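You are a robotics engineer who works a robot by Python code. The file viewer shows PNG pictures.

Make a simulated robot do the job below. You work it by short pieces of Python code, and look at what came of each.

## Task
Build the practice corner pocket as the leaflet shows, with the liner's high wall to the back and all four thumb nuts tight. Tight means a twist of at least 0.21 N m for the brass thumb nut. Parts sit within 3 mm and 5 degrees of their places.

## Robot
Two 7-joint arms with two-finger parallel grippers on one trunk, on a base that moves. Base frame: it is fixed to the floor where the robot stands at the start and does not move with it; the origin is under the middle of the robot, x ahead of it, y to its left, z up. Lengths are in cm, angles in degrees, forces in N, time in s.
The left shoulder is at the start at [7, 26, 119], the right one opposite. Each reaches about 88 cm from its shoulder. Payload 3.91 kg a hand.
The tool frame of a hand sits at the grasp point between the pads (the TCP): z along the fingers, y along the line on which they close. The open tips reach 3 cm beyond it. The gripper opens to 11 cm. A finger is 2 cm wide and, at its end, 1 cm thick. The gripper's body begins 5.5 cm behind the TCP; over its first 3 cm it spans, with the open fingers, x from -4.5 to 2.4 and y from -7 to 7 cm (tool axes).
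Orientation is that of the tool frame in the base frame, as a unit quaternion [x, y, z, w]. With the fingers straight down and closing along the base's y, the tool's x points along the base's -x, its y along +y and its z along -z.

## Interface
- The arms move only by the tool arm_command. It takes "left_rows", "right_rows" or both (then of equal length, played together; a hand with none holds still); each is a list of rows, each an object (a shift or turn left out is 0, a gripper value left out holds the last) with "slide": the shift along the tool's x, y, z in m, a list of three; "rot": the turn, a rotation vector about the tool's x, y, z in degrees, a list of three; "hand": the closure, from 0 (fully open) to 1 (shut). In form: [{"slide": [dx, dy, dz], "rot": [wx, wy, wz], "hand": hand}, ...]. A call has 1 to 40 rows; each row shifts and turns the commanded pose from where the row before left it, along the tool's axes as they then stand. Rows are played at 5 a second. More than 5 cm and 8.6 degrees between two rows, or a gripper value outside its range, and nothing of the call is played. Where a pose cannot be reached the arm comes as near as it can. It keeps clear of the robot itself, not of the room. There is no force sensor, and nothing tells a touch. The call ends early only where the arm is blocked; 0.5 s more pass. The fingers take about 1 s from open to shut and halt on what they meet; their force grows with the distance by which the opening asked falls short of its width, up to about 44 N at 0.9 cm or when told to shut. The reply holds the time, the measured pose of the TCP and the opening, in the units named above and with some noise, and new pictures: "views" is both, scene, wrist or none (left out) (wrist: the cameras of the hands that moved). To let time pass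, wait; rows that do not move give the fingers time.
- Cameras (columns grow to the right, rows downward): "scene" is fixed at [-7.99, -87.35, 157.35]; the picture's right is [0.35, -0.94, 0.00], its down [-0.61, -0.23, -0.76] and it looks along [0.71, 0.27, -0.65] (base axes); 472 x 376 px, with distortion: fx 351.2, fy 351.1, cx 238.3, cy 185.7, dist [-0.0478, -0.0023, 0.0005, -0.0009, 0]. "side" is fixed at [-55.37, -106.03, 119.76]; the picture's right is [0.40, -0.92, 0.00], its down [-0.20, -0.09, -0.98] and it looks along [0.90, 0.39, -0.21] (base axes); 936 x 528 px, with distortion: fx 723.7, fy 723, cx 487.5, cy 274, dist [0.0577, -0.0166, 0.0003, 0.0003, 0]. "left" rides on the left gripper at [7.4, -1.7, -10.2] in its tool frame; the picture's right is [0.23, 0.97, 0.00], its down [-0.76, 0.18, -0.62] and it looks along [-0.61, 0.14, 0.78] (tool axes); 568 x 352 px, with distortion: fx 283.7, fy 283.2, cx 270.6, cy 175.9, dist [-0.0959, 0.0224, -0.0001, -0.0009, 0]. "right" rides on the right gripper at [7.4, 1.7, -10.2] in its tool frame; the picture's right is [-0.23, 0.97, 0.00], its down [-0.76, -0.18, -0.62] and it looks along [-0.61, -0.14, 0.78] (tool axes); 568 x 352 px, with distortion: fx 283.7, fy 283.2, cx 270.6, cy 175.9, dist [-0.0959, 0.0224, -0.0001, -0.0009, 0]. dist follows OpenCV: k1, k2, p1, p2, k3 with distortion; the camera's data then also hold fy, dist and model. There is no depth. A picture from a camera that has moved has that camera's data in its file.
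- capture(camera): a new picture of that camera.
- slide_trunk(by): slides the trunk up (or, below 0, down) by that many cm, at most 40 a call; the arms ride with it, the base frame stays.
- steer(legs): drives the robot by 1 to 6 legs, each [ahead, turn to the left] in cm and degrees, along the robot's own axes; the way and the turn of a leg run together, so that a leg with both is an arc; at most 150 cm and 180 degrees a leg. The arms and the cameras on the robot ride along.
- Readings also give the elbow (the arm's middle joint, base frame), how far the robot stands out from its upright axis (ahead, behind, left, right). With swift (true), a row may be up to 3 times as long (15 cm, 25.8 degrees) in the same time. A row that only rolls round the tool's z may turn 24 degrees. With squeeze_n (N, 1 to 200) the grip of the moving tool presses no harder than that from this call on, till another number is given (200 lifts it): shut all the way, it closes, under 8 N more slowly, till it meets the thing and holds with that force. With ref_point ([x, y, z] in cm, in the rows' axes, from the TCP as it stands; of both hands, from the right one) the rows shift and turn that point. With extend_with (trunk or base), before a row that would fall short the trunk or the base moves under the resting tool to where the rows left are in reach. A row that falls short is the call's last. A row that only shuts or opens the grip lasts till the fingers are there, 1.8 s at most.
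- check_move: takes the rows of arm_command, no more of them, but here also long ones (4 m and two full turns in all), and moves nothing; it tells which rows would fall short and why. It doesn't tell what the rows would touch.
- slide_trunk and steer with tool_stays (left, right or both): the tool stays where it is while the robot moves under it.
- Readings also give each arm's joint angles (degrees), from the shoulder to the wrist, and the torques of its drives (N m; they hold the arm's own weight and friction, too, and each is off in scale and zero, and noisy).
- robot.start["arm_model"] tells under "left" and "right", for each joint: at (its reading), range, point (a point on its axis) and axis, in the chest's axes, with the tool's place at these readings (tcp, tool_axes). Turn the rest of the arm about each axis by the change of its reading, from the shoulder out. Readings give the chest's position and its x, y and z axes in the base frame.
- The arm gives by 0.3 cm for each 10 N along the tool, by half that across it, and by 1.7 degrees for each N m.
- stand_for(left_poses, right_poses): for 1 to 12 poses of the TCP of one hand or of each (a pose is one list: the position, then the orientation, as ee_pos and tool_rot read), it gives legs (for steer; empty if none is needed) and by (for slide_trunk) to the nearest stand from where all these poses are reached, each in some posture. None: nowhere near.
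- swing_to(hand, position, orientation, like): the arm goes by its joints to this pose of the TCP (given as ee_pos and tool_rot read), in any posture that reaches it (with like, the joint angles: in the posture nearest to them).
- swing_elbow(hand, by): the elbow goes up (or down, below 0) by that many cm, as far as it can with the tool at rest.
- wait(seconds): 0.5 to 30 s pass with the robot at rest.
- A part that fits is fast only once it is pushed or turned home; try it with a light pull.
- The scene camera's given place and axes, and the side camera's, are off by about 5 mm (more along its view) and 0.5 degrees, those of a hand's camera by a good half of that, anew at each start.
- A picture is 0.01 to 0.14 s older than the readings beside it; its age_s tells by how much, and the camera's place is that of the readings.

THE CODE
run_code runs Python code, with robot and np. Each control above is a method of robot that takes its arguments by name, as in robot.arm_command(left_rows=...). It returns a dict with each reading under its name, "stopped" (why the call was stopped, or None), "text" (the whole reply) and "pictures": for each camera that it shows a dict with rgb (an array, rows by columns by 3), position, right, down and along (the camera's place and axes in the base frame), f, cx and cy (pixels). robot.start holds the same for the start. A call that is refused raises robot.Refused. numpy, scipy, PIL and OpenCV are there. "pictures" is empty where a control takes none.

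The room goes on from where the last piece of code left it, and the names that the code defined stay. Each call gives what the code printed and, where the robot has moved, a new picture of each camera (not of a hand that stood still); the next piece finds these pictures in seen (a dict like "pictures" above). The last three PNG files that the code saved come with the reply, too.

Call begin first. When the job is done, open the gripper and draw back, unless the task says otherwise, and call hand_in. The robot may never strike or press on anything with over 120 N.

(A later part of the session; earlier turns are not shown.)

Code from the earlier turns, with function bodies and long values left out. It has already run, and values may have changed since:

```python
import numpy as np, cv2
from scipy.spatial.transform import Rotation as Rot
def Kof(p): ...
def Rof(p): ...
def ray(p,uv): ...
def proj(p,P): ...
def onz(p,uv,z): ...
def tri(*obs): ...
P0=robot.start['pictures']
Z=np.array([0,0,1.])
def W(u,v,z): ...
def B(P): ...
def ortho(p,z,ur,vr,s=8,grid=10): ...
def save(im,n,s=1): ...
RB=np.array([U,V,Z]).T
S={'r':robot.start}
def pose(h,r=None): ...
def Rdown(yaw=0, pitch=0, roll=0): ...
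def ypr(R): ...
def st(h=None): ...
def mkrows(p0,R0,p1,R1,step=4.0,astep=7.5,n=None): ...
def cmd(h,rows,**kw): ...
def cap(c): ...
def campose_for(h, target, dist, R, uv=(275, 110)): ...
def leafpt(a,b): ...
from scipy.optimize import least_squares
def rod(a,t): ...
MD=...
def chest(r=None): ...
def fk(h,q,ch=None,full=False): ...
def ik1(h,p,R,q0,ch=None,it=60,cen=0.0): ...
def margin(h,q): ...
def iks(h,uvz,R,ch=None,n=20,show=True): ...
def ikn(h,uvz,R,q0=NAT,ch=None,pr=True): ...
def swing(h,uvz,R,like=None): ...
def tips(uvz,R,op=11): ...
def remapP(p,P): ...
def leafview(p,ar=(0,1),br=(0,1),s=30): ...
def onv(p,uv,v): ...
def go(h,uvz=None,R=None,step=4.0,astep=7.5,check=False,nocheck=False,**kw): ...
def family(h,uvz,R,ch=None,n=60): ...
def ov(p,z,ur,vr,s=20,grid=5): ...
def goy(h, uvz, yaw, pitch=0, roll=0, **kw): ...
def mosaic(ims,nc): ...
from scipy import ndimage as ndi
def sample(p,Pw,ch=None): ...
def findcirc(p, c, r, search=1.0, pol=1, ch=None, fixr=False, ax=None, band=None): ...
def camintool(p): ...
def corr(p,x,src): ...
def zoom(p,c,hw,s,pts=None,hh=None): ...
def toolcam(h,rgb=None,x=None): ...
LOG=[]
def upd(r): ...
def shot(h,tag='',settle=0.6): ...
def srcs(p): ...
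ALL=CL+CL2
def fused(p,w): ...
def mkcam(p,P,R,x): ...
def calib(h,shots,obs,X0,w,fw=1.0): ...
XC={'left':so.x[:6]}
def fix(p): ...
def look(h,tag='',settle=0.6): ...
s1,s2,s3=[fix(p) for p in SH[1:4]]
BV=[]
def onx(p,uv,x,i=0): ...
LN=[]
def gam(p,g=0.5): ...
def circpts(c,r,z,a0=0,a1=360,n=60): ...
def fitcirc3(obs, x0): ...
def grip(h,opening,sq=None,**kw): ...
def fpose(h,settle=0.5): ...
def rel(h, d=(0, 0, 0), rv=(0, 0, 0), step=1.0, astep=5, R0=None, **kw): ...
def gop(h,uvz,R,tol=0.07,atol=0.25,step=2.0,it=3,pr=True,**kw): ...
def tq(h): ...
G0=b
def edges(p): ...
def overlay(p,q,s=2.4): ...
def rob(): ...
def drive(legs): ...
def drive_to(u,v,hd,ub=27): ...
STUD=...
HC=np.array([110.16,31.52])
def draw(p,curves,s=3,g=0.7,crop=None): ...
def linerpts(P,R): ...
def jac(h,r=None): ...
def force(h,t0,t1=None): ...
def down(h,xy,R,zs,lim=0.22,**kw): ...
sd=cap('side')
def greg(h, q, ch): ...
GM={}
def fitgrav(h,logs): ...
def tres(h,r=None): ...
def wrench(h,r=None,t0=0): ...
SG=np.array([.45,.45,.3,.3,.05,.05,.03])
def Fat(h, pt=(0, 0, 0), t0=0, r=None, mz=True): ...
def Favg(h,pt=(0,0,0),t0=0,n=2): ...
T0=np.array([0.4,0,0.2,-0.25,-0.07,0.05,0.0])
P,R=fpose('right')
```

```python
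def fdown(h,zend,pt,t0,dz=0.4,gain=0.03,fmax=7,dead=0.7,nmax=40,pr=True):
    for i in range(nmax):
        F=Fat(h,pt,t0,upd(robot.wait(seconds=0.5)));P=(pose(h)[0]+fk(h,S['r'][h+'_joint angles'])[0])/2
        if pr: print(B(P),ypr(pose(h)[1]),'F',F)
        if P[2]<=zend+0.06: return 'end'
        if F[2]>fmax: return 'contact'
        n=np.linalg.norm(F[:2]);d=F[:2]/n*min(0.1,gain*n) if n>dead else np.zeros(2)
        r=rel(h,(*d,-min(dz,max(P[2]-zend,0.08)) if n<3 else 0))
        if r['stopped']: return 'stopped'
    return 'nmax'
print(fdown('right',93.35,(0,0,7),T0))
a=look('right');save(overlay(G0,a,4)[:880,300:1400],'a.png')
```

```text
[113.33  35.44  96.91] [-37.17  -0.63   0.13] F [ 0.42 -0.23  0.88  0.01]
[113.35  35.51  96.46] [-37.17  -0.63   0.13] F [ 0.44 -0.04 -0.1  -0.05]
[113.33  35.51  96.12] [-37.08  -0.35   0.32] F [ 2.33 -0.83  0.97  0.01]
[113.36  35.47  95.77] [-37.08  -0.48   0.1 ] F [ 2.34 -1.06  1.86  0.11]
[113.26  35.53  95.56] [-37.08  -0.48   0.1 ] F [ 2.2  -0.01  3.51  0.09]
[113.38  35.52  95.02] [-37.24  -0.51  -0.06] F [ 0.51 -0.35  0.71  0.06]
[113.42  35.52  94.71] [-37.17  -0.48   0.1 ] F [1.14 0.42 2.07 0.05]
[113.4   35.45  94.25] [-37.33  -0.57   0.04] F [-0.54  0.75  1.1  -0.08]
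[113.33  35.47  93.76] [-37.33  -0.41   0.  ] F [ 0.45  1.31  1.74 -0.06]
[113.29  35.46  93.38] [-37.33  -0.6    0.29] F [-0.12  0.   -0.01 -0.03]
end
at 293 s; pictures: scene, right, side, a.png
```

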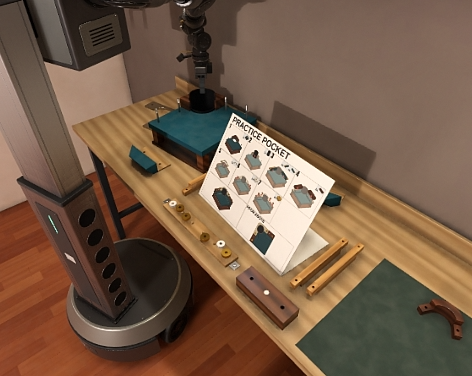

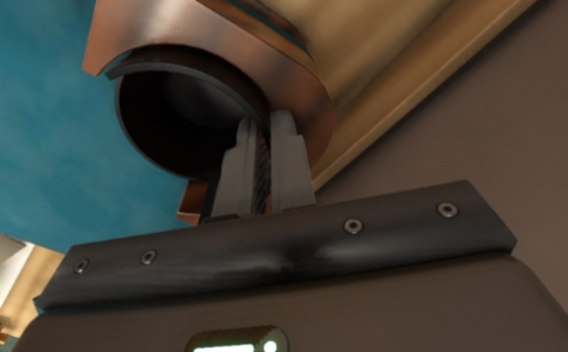

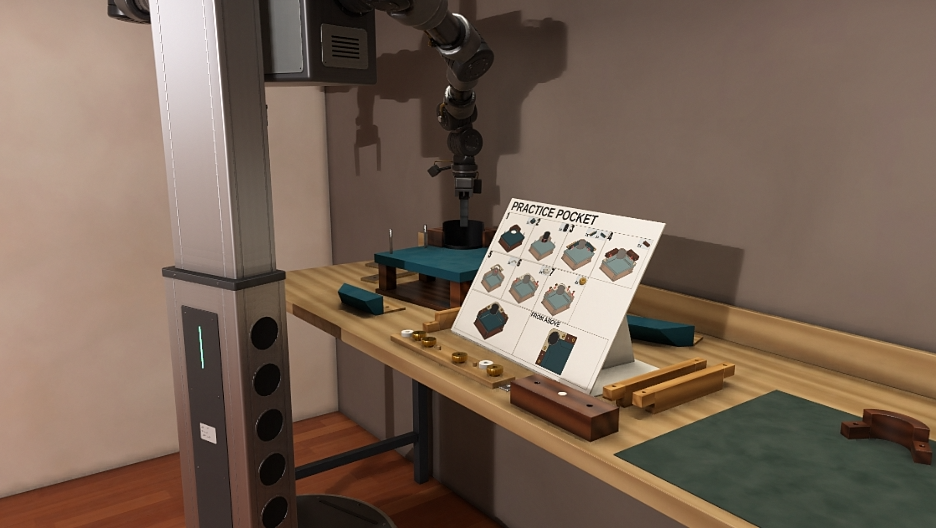

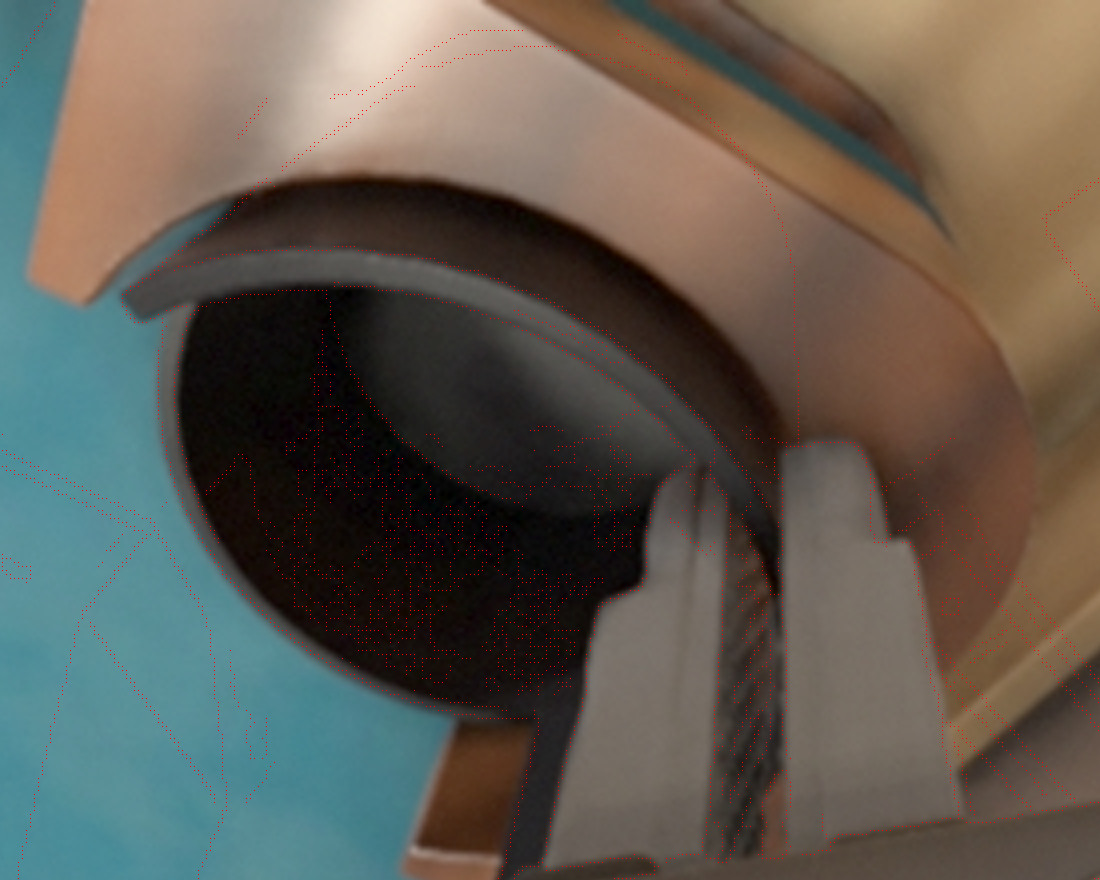

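```python
print(grip('right',1.8));upd(robot.wait(seconds=0.5))
rel('right',(0,0,6),step=2);print(grip('right',11))
goy('right',(110,30,100),323);a=look('right')
goy('right',(108,28,101),270);b=look('right')
def lmodel(z): return [circpts(HC,5.35,z,53.1-98.5,53.1+98.5,30),circpts(HC,5.35,z-5.0,53.1+98.5,53.1+261.5,30),circpts(HC,5.55,90.1,-70,176,30)]
save(mosaic([ortho(gam(p,0.6),90.6,(102,119),(23,40),40,1) for p in (a,b)],2),'a.png')
save(mosaic([draw(p,lmodel(90.6),3.5,0.6,(120,0,460,170)) for p in (a,b)],1),'b.png')
```

```text
1.85
11.0
at 301 s; pictures: scene, right, side, a.png, b.png
```

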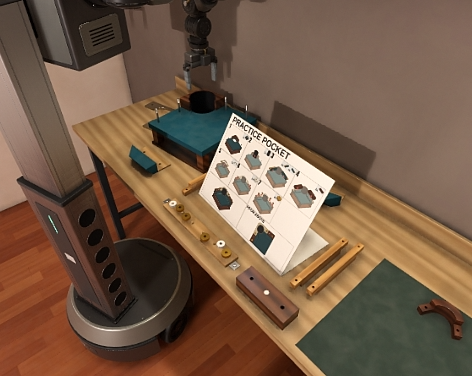

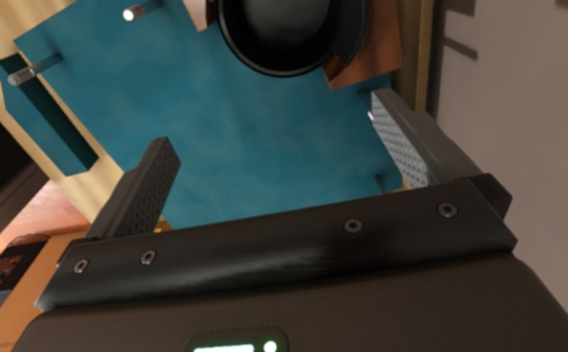

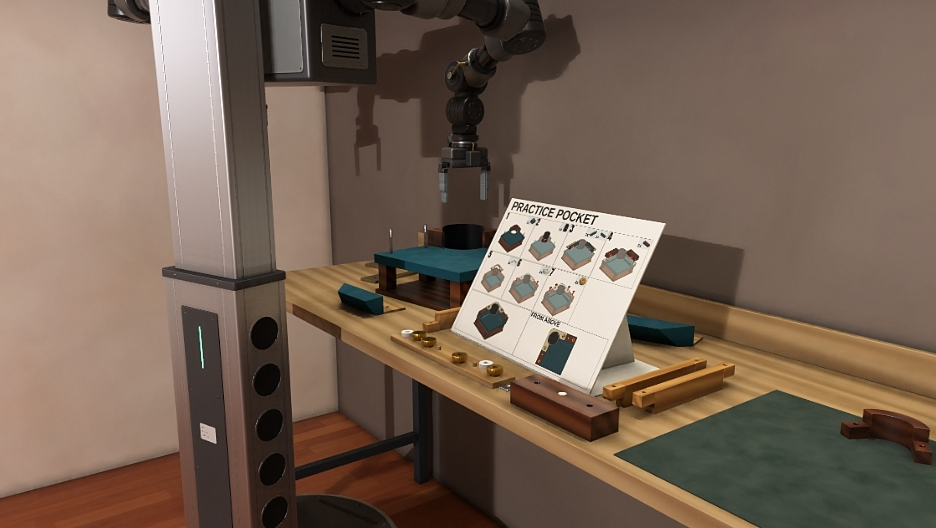

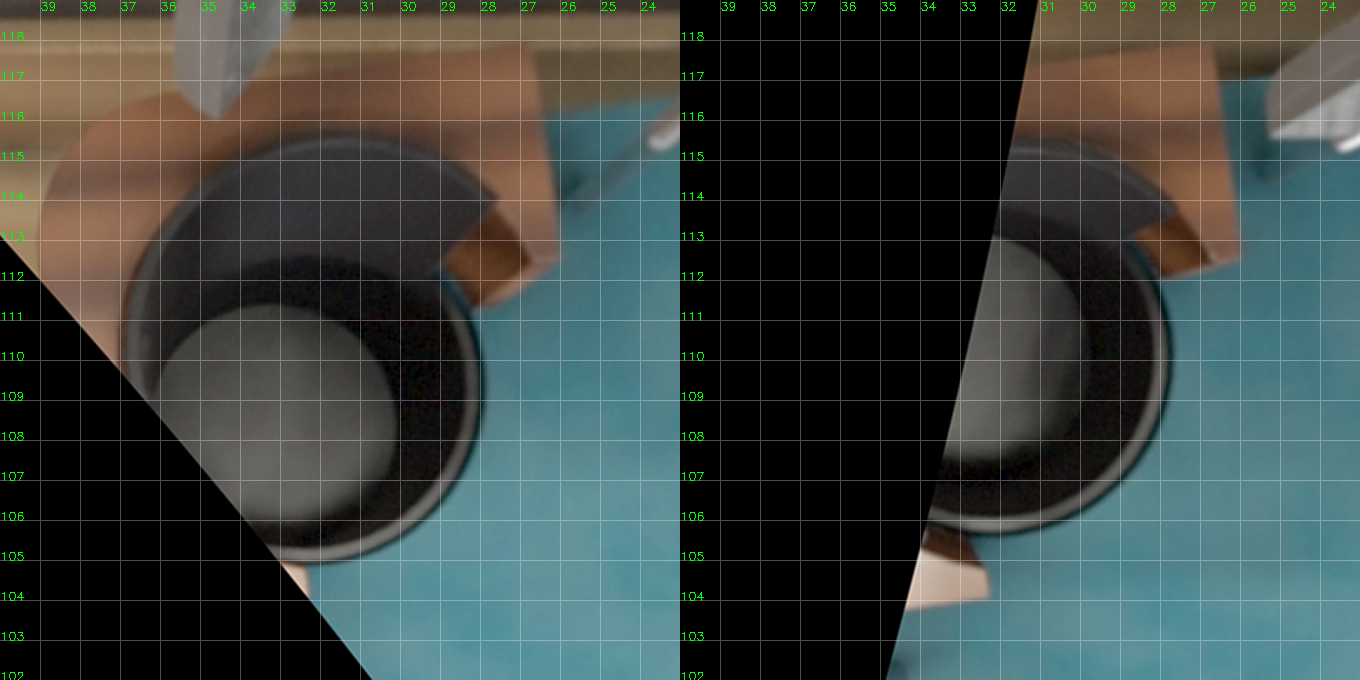

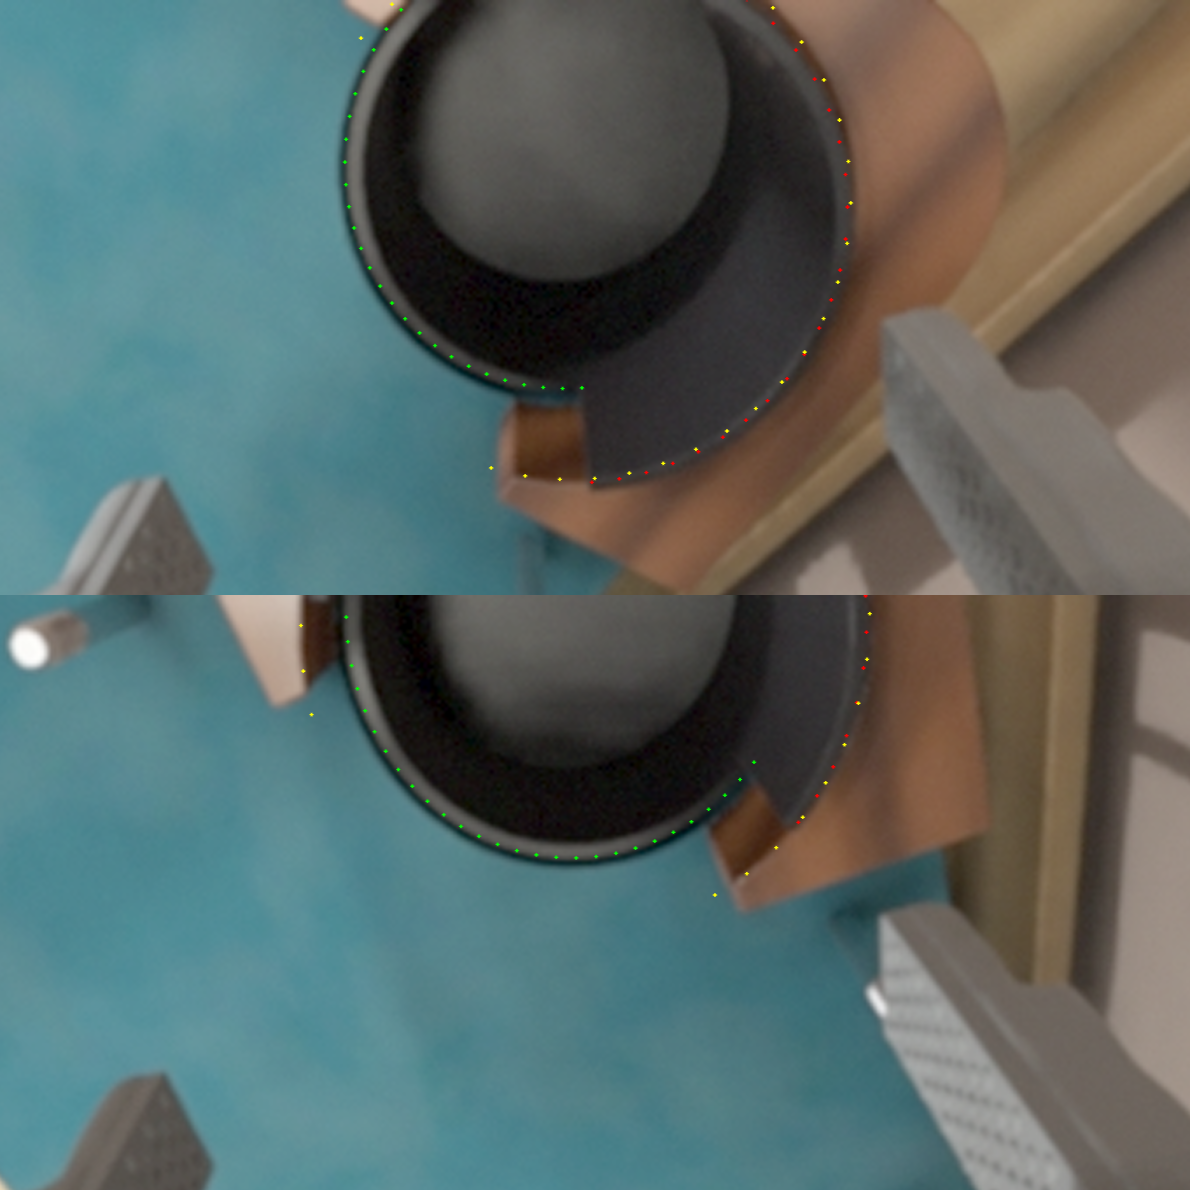

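```python
FA=[fix(p) for p in ALL]
e=W(76.5,17.8,78)
sel=[2,14,1,9,0,13]
save(mosaic([zoom(gam(FA[i],0.6),proj(FA[i],e)[0],45,5) for i in sel],3),'a.png')
for i in sel: print(i,B(FA[i]['position']))
save(mosaic([zoom(gam(P0['side'],0.6),(368,298),45,10,hh=25),zoom(gam(P0['side'],0.6),(665,332),45,10,hh=25)],1),'b.png')
```

```text
2 [ 79.6   14.41 105.26]
14 [ 83.61   3.44 102.85]
1 [ 88.09  17.82 105.56]
9 [ 74.33  34.18 104.49]
0 [ 90.7   29.   112.59]
13 [ 83.22  27.99 108.16]
at 301 s; pictures: a.png, b.png
```

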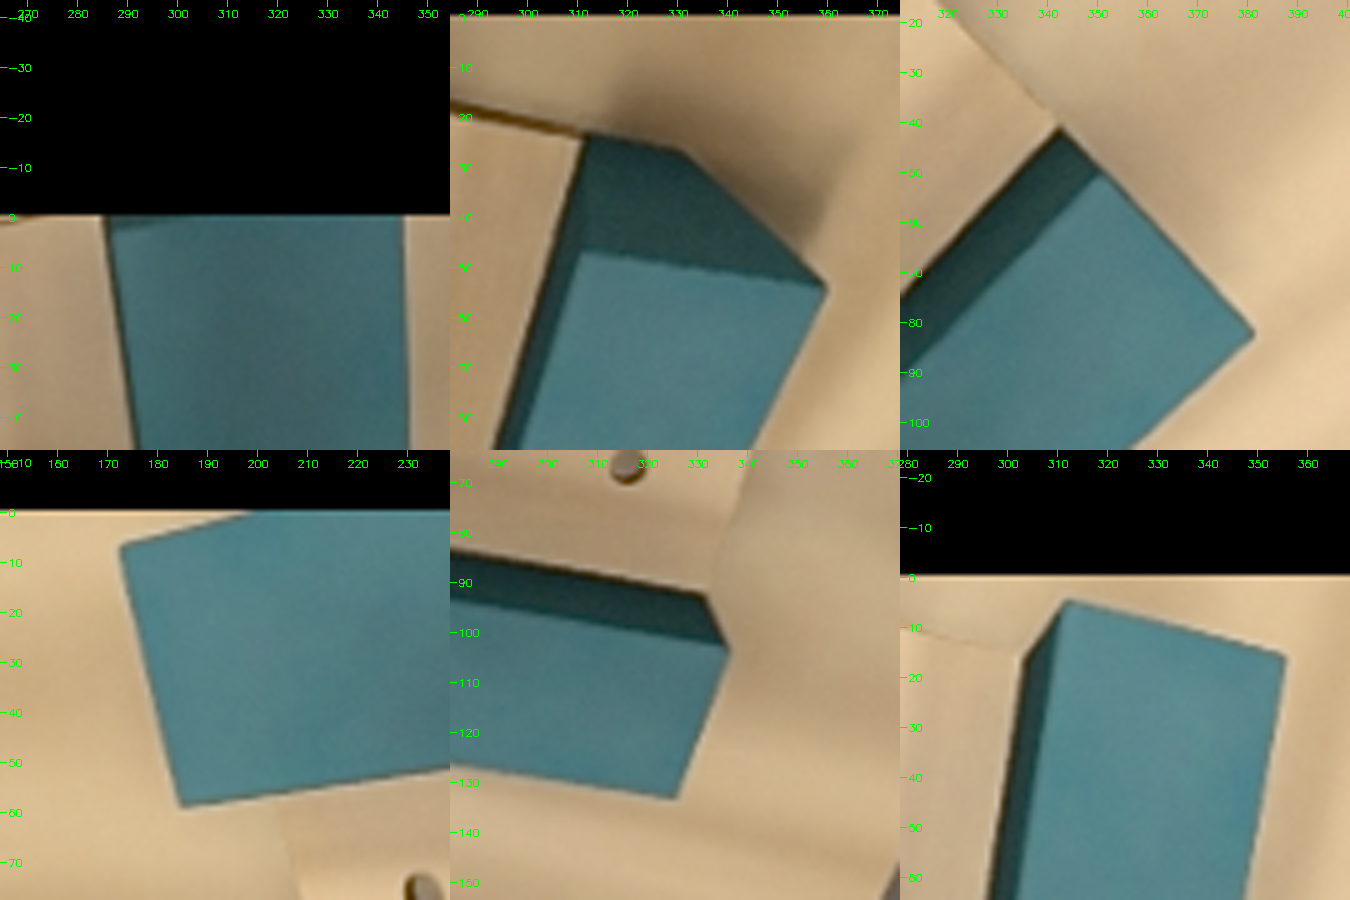

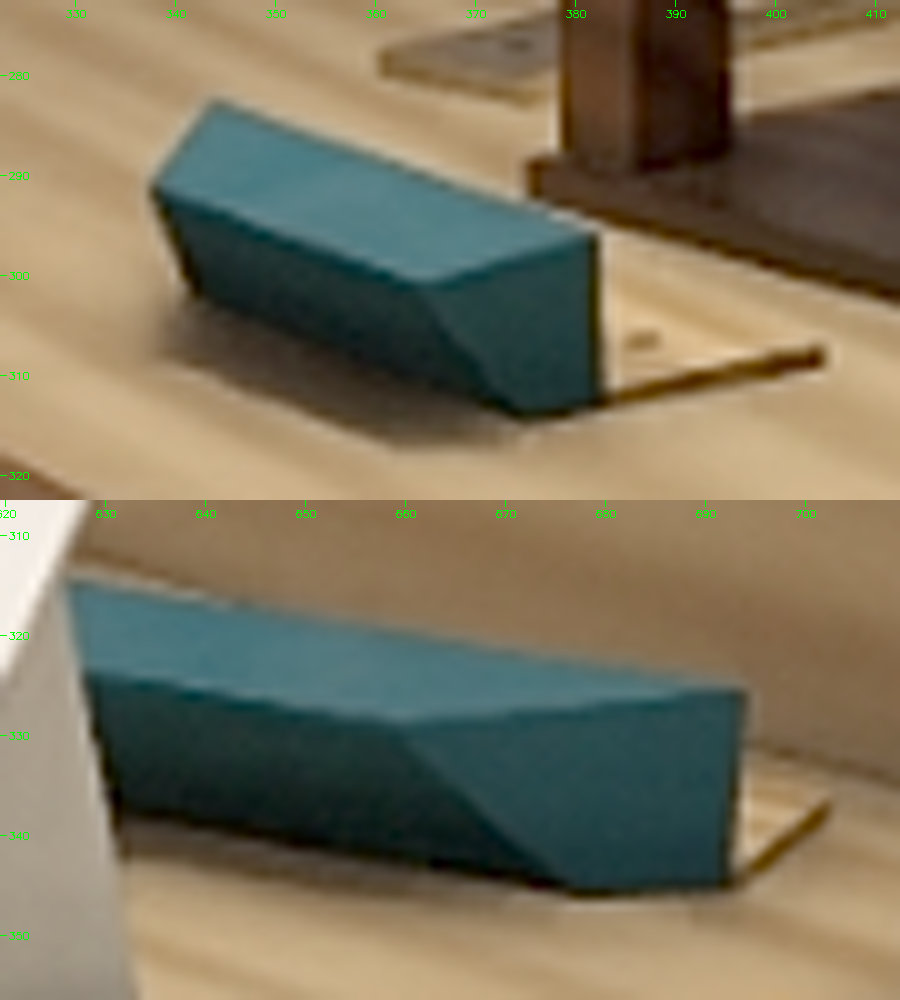

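```python
def T_(*o):
    X,e=tri(*[(FA[i],uv) for i,uv in o]);return B(X),e
print('top back',*T_((14,(310.5,47)),(1,(350.3,50.3)),(9,(184.5,59)),(0,(336.5,103)),(13,(311.7,4.5))))
print('nose',*T_((14,(360,54)),(1,(381.5,82.3)),(9,(172.3,7)),(0,(326,133.3)),(13,(356,15.5))))
print('back/flange',*T_((14,(311.5,24.5)),(1,(342.5,40.7)),(0,(331.5,92.3)),(13,(303.3,16))))
print('bottom front',B(onz(FA[14],(330.5,26.5),76.2)),B(onz(FA[14],(312,22.8),76.2)))
for p in (LN[2],LN[3]):
    pass
save(mosaic([ortho(LN[2],76.6,(100,122),(-46,-18),25,2),ortho(LN[3],79.65,(100,122),(-22,6),25,2)],2),'a.png')
```

```text
top back [78.5  17.52 80.18] [0.03, 0.07, 0.05, 0.07, 0.05]
nose [73.93 17.17 79.77] [0.05, 0.08, 0.11, 0.1, 0.04]
back/flange [78.43 17.45 76.58] [0.03, 0.07, 0.08, 0.04]
bottom front [76.53 17.29 76.2 ] [78.37 17.44 76.2 ]
at 301 s; pictures: a.png
```

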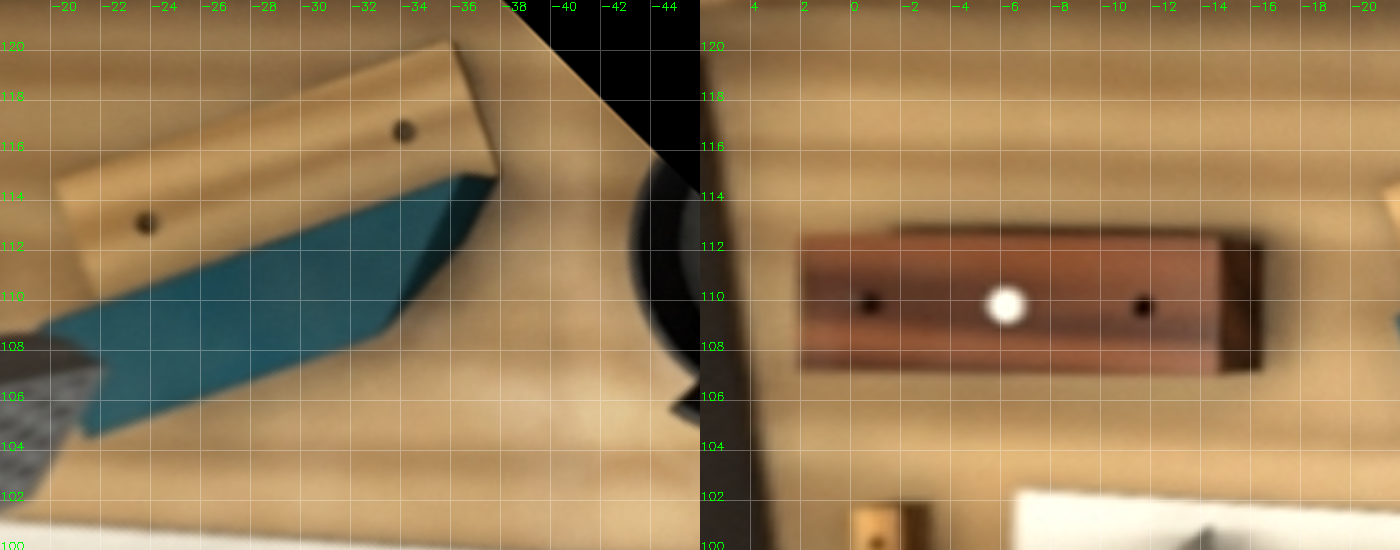

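```python
for yaw in (93.7,273.7):
    for z in (80.4,100): ikn('right',(75.7,25.7,z),Rdown(yaw),S['r']['right_joint angles'])
family('right',(75.7,25.7,80.4),Rdown(273.7),n=30)
def chest_at(u,v,hd,z): return (W(u,v,z),RB@Rot.from_euler('z',hd,degrees=True).as_matrix())
for stand in [(57,0,0,135),(50,0,0,130)]:
  print(stand)
  for t,yaw in [((75.7,25.7,80.4),-86.3),((75.7,25.7,100),-86.3),((111.5,17,90.4),-82),((111.5,17,100),-82)]: ikn('left',t,Rdown(yaw),[85,23,-117,72,-61,4,60],chest_at(*stand))
```

```text
right [ 28.   6. -92.  87. -72. -61.  87.] e0.00 m12 elb [ 87.7    3.84 109.42]
right [  76.  -17. -123.  127.  -75.  -28.  160.] e0.04 m6 elb [ 98.28  23.01 132.7 ]
right [ 32.   5. -99.  87. -70. -57. -88.] e0.01 m14 elb [ 89.55   5.32 110.66]
right [  76.  -18. -124.  127.  -74.  -28.  -20.] e0.02 m5 elb [ 98.22  23.21 132.98]
[  57.  -16. -146.   92.  -45.  -33.  -54.] m1 elb [ 94.12  19.72 121.5 ]
[  48.   -5. -128.   90.  -57.  -41.  -68.] m18 elb [ 94.27  13.19 116.83]
[ 29.   5. -95.  87. -71. -59. -91.] m13 elb [ 88.42   4.4  109.88]
[ -7.   3. -65.  91.  47. -83. 124.] m26 elb [ 67.55  -1.74 105.3 ]
[ -4.   8. -60.  94.  -6. -85. 171.] m1 elb [ 70.65  -4.4  105.28]
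[   2.    8.  -57.   91.  -52.  -83. -146.] m26 elb [ 74.61  -2.47 105.35]
[-21. -22. -31.  87.  71. -59.  63.] m1 elb [ 56.27  10.28 110.02]
(57, 0, 0, 135)
left [  38.   43. -103.  125.  -65.  -58.   76.] e0.02 m19 elb [ 81.79  49.8  111.33]
left [  90.    4. -146.  143.  -71.  -56.  158.] e20.69 m1 elb [101.88  26.91 132.74]
left [  78.   18. -108.   78.  -67.   -6.   68.] e0.00 m17 elb [ 99.93  34.93 126.59]
left [  93.   19. -113.   90.  -68.    3.   78.] e0.00 m16 elb [100.65  35.9  135.46]
(50, 0, 0, 130)
left [  59.   40. -113.  128.  -68.  -45.   88.] e0.02 m16 elb [ 82.91  48.07 113.13]
left [ 105.   31. -128.  143.  -66.  -23.  124.] e14.27 m1 elb [ 90.04  43.43 136.85]
left [  84.   12. -110.   61.  -69.    5.   59.] e0.01 m15 elb [ 94.34  30.91 125.28]
left [  98.   13. -116.   71.  -69.   15.   67.] e0.01 m15 elb [ 94.3   32.   133.67]
at 301 s; pictures: none, as the robot has not moved
```

```python
goy('right',(92,26,101),273.7);goy('right',(80,26,97),273.7);goy('right',(76,27.5,90),273.7);st('right')
a=look('right')
def holes(p,cs,r=0.47,s=0.6,**kw):
    out=[findcirc(p,c,r,s,**kw) for c in cs];print([(f['c'][:2].round(2).tolist(),round(f['r'],2)) for f in out]);return np.array([f['c'] for f in out])
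HA=holes(a,[(80.49,31.48,76.6),(81.19,20.59,76.6)])
save(ortho(a,76.6,(70,86),(14,38),45,1),'a.png')
```

```text
right uvz [75.77 27.46 90.17] ypr [-86.48   0.16   0.04] open 11.0 q [61.9, -12.8, -127.2, 106.8, -69.0, -34.7, -42.0] elb [ 96.69  19.32 124.05]
[([80.47, 31.42], np.float64(0.49)), ([81.18, 20.56], np.float64(0.44))]
at 306 s; pictures: scene, right, side, a.png
```

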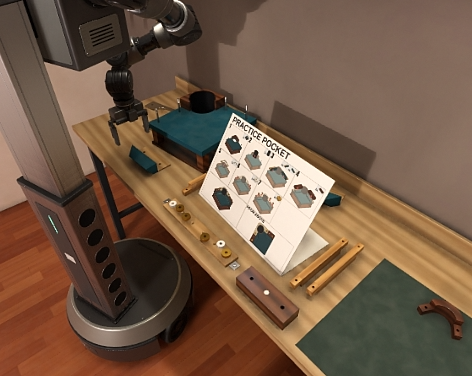

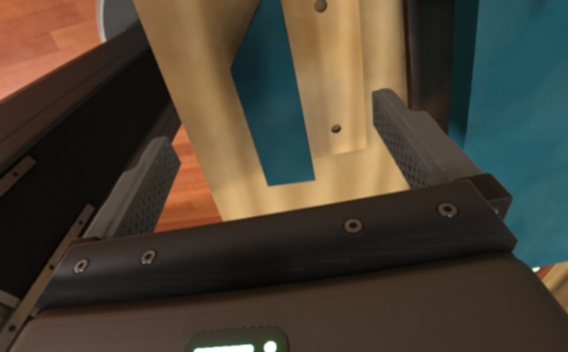

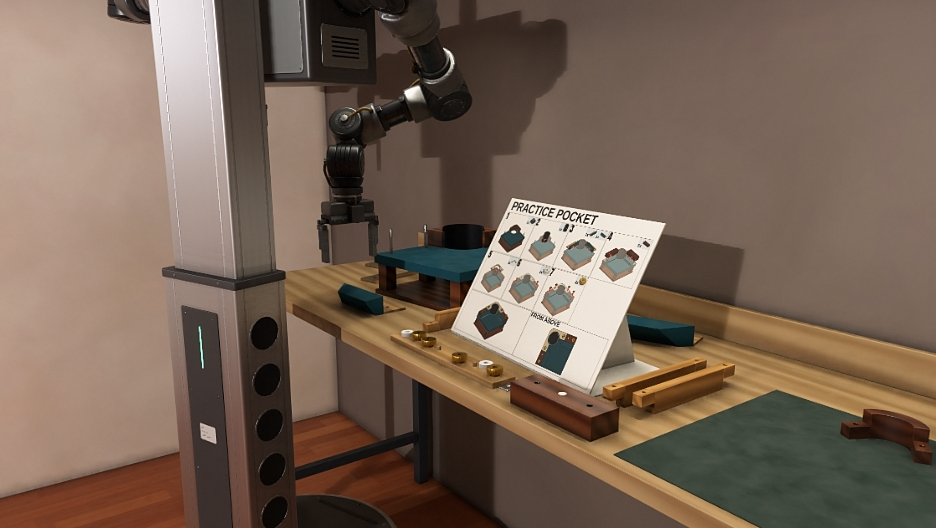

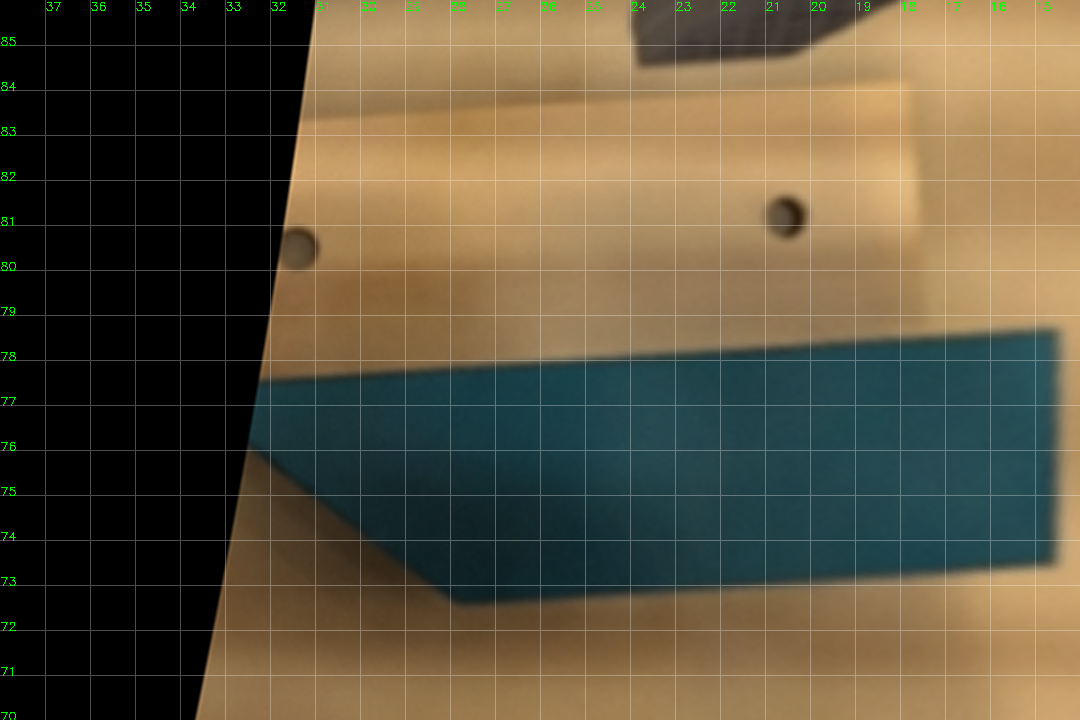

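```python
def uv2(a): return np.array([np.cos(np.radians(a)),np.sin(np.radians(a))])
HA=(HA+np.array([(80.49,31.48,76.6),(81.19,20.59,76.6)]))/2
g=HA.mean(0)[:2]-uv2(3.7)*(2.85+2.29)+uv2(93.7)*0.9;R=Rdown(273.7)
print(g,grip('right',7.0))
gop('right',(*g,84.5),R,it=2);gop('right',(*g,80.3),R,step=1.5,it=2)
a=S['last'];T0=tres('right');print(grip('right',0,sq=35));b=look('right');print(Fat('right',t0=T0))
rel('right',(0,0,2),step=0.7);c=look('right');print(Fat('right',t0=T0))
save(mosaic([a['rgb'][:220,150:480],b['rgb'][:220,150:480]],2),'a.png',2)
save(overlay(b,c,4)[:880,600:1900],'b.png');GA=b
```

```text
[75.64 26.58] 6.99
gop right [75.6  26.59 84.47] [-86.51   0.38   0.03] err [ 0.04 -0.01  0.03] 2
gop right [75.56 26.63 80.31] [-85.93  -0.18   0.01] err [ 0.09 -0.05 -0.01] 2
4.67
[ 0.08 -1.83  1.63  0.  ]
[-0.19  0.33 -2.33  0.04]
at 316 s; pictures: scene, right, side, a.png, b.png
```

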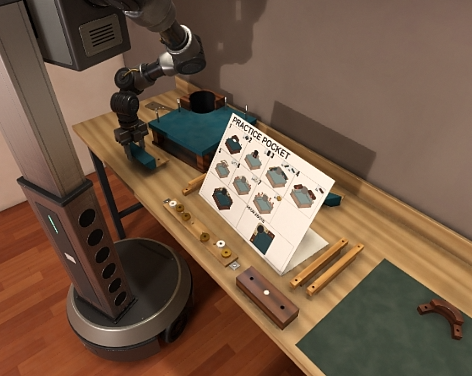

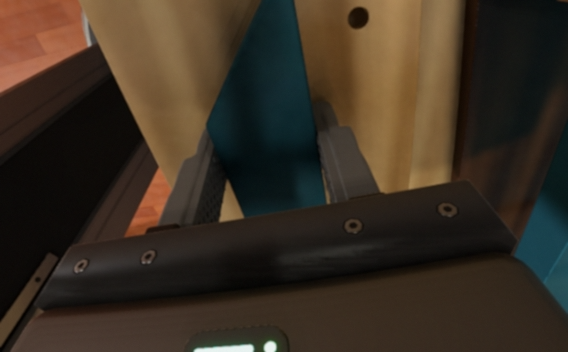

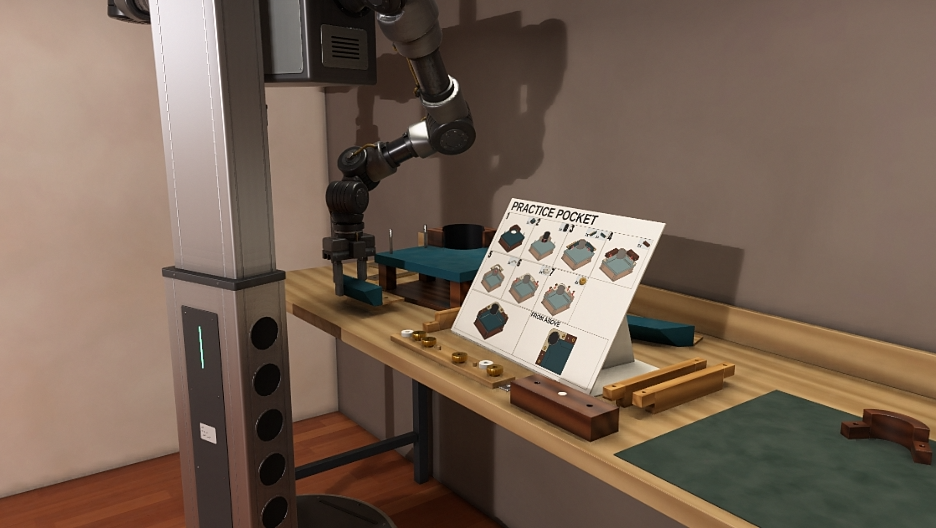

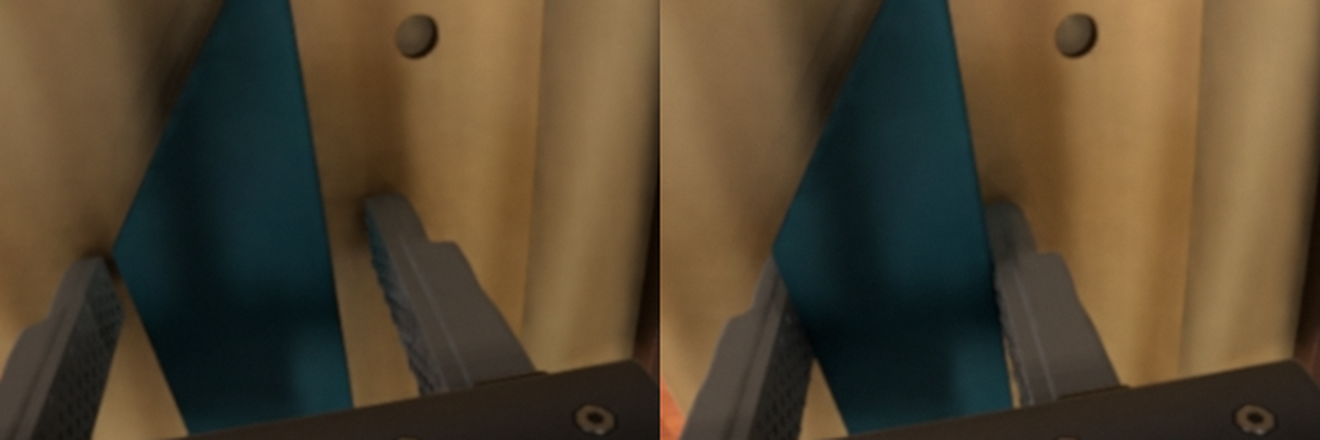

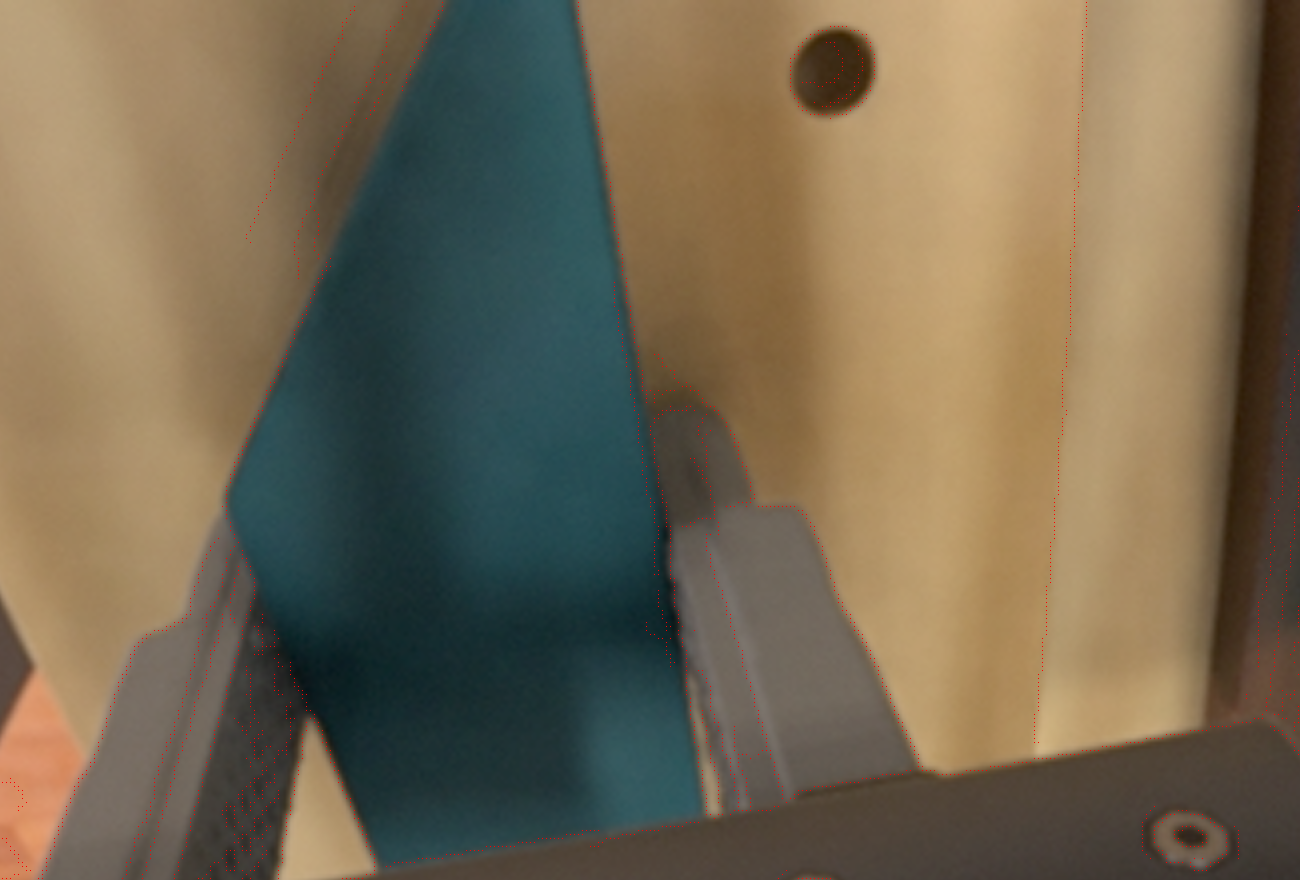

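```python
def intool(p,P): return (np.array(P)-p['tcp'])@p['Rt']
def toolview(p): 
    q=toolcam(p['h'],p['rgb'],XC[p['h']]);return q
def tcirc(p,c,r,s=0.4,**kw):
    # circle in the tool frame, normal to tool z
    f=findcirc(toolview(p),B(np.array(c,float)),r,s,ax=(np.array([1.,0,0]),np.array([0,1.,0])),**kw);f['t']=W(*f['c']);return f
def tedge(p,a,b,w=0.4,pol=0,ch=None,n=25):
    # straight edge between tool points a,b; search across, in the tool's xy plane
    a=np.array(a,float);b=np.array(b,float);d=(b-a)/np.linalg.norm(b-a);nn=np.cross([0,0,1],d);o=np.linspace(-w,w,61)
    Pw=a+np.linspace(0,1,n)[:,None,None]*(b-a)+o[None,:,None]*nn
    g=ndi.gaussian_filter1d(sample(toolview(p),Pw,ch),2.5,axis=1,order=1);g=np.abs(g) if pol==0 else g*pol
    e=o[g.argmax(1)];s=np.linspace(0,1,n)*np.linalg.norm(b-a)
    x=least_squares(lambda x:x[0]+x[1]*s-e,[0,0],loss='soft_l1',f_scale=0.02)
    return x.x[0]+x.x[1]*s[[0,-1]],np.degrees(x.x[1]),np.median(np.abs(x.fun))
hp=intool(GA,[W(*h) for h in HA]);print(hp)
f=tcirc(c,hp[0],0.47);print(f['t'],f['r'])
print('flange edge',tedge(c,(4.5,7.95,hp[0][2]),(-4,7.95,hp[0][2])))
print('top back edge',tedge(c,(5,2.3,0.13),(1.5,2.3,0.13),ch=(1,0,0)))
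HT=np.array([f['t'],f['t']-[10.88,0,0]])
goy('right',(76,26,92),273.7,step=3);goy('right',(81,25,100),273.7,step=3);goy('right',(100,21,100),278.1,step=3)
goy('right',(105,18.5,98),278.1,step=2);d=look('right');st('right')
save(draw(d,[circpts(STUD[k],0.3,92.2,n=12) for k in('B1','B2')],4,0.7,(250,0,500,220)),'a.png')
```

```text
[[ 4.45  5.26  3.71]
 [-6.44  5.2   3.68]]
[4.32 5.22 3.71] 0.4669159514525654
flange edge (array([-0.1 , -0.17]), np.float64(-0.4990688006840145), np.float64(0.0253404751698188))
top back edge (array([-0.02, -0.04]), np.float64(-0.2857366901132219), np.float64(0.003845705259955756))
right uvz [105.06  18.42  97.91] ypr [-81.87  -0.35   0.1 ] open 4.66 q [85.2, 22.0, -123.9, 102.6, -55.5, -11.8, -90.6] elb [108.71  -0.25 137.76]
at 323 s; pictures: scene, right, side, a.png
```

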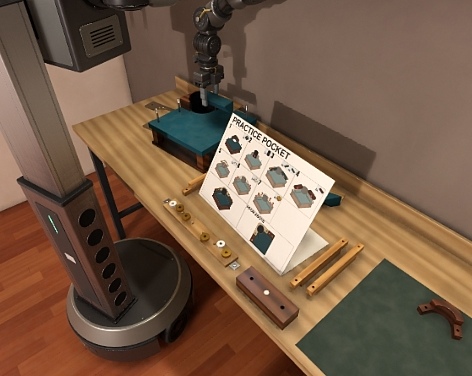

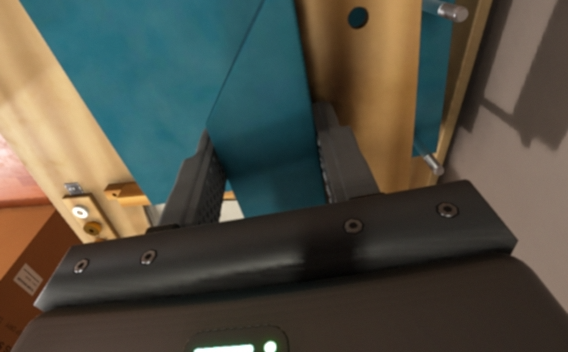

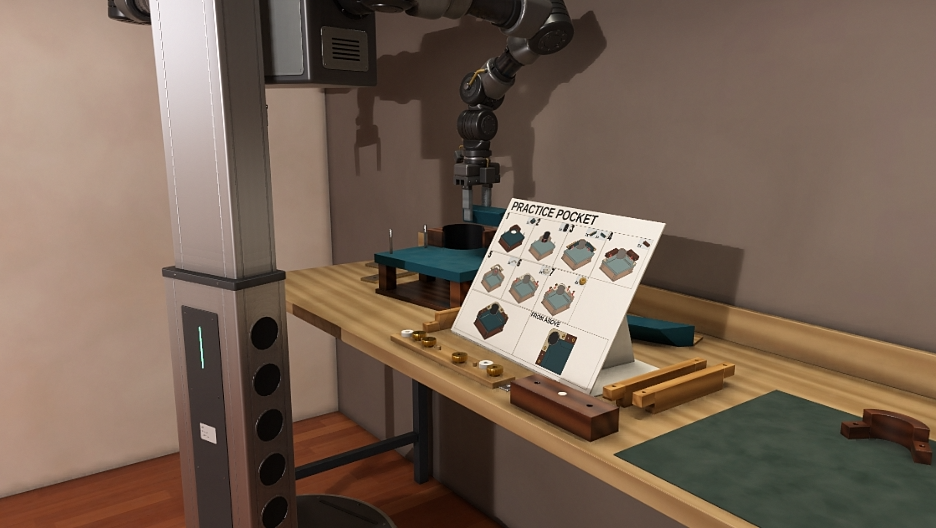

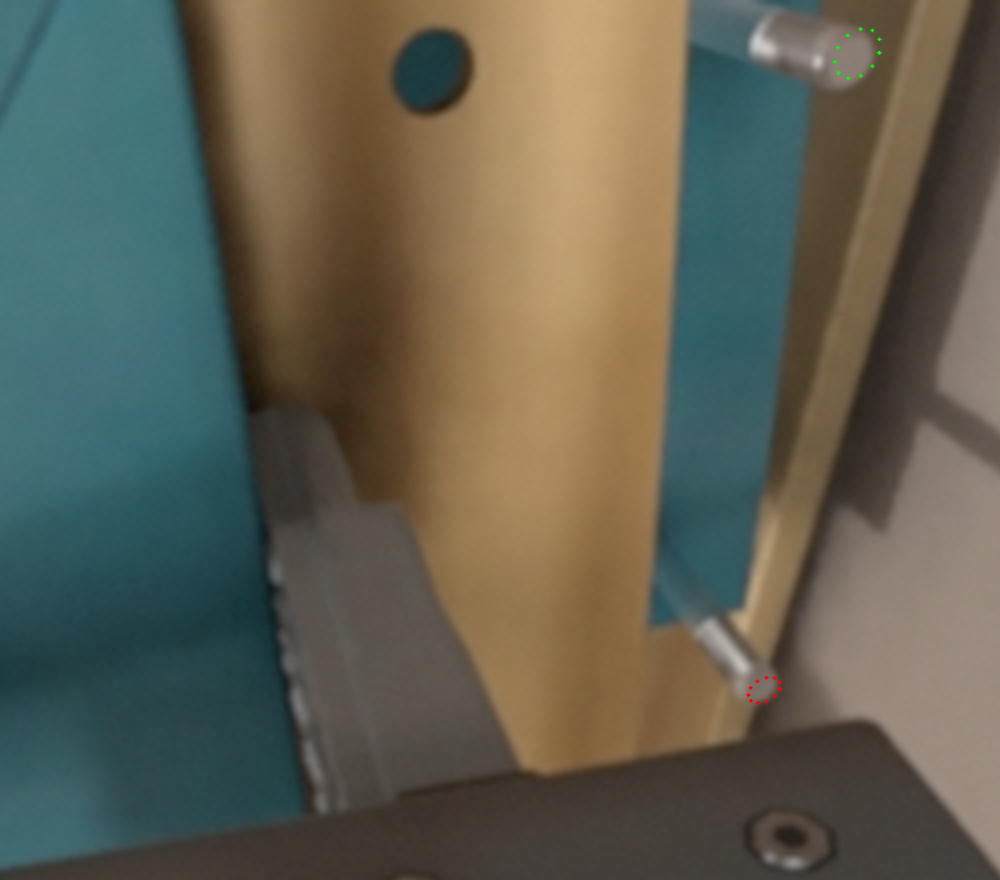

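```python
def placepose(HT,tg,yaw0,bias=(0,0)):
    tg=np.array(tg)[:,:2]+bias
    def res(x):
        P=B(np.array(HT)@Rdown(x[2]).T);return (P[:,:2]+x[:2]-tg).ravel()
    so=least_squares(res,[*tg.mean(0),yaw0]);return so.x[:2],so.x[2],so.fun
HT=np.array([[4.34,5.22,3.71],[-6.54,5.25,3.70]])
xy,yaw,e=placepose(HT,[STUD['B2'],STUD['B1']],278);print(xy,yaw,e)
R=Rdown(yaw);gop('right',(*xy,97.6),R,it=1);P,Rm=gop('right',(*xy,96.8),R,it=3);d=S['last']
def tcurve(p,c,r,n=24): return np.array([p['tcp']+p['Rt']@(np.array(c)+[r*np.cos(t),r*np.sin(t),0]) for t in np.linspace(0,2*np.pi,n)])
save(draw(d,[circpts(STUD['B2'],0.3,92.2,n=16),tcurve(d,HT[0],0.47)],12,0.6,(320,0,400,60)),'a.png')
```

```text
[111.19  18.07] 277.9422689801597 [-0.    0.01  0.   -0.01]
gop right [110.97  18.1   97.75] [-81.87   0.07   0.17] err [ 0.21 -0.03 -0.15] 1
gop right [111.24  18.12  96.86] [-81.9    0.11  -0.01] err [-0.05 -0.05 -0.06] 2
at 328 s; pictures: scene, right, side, a.png
```

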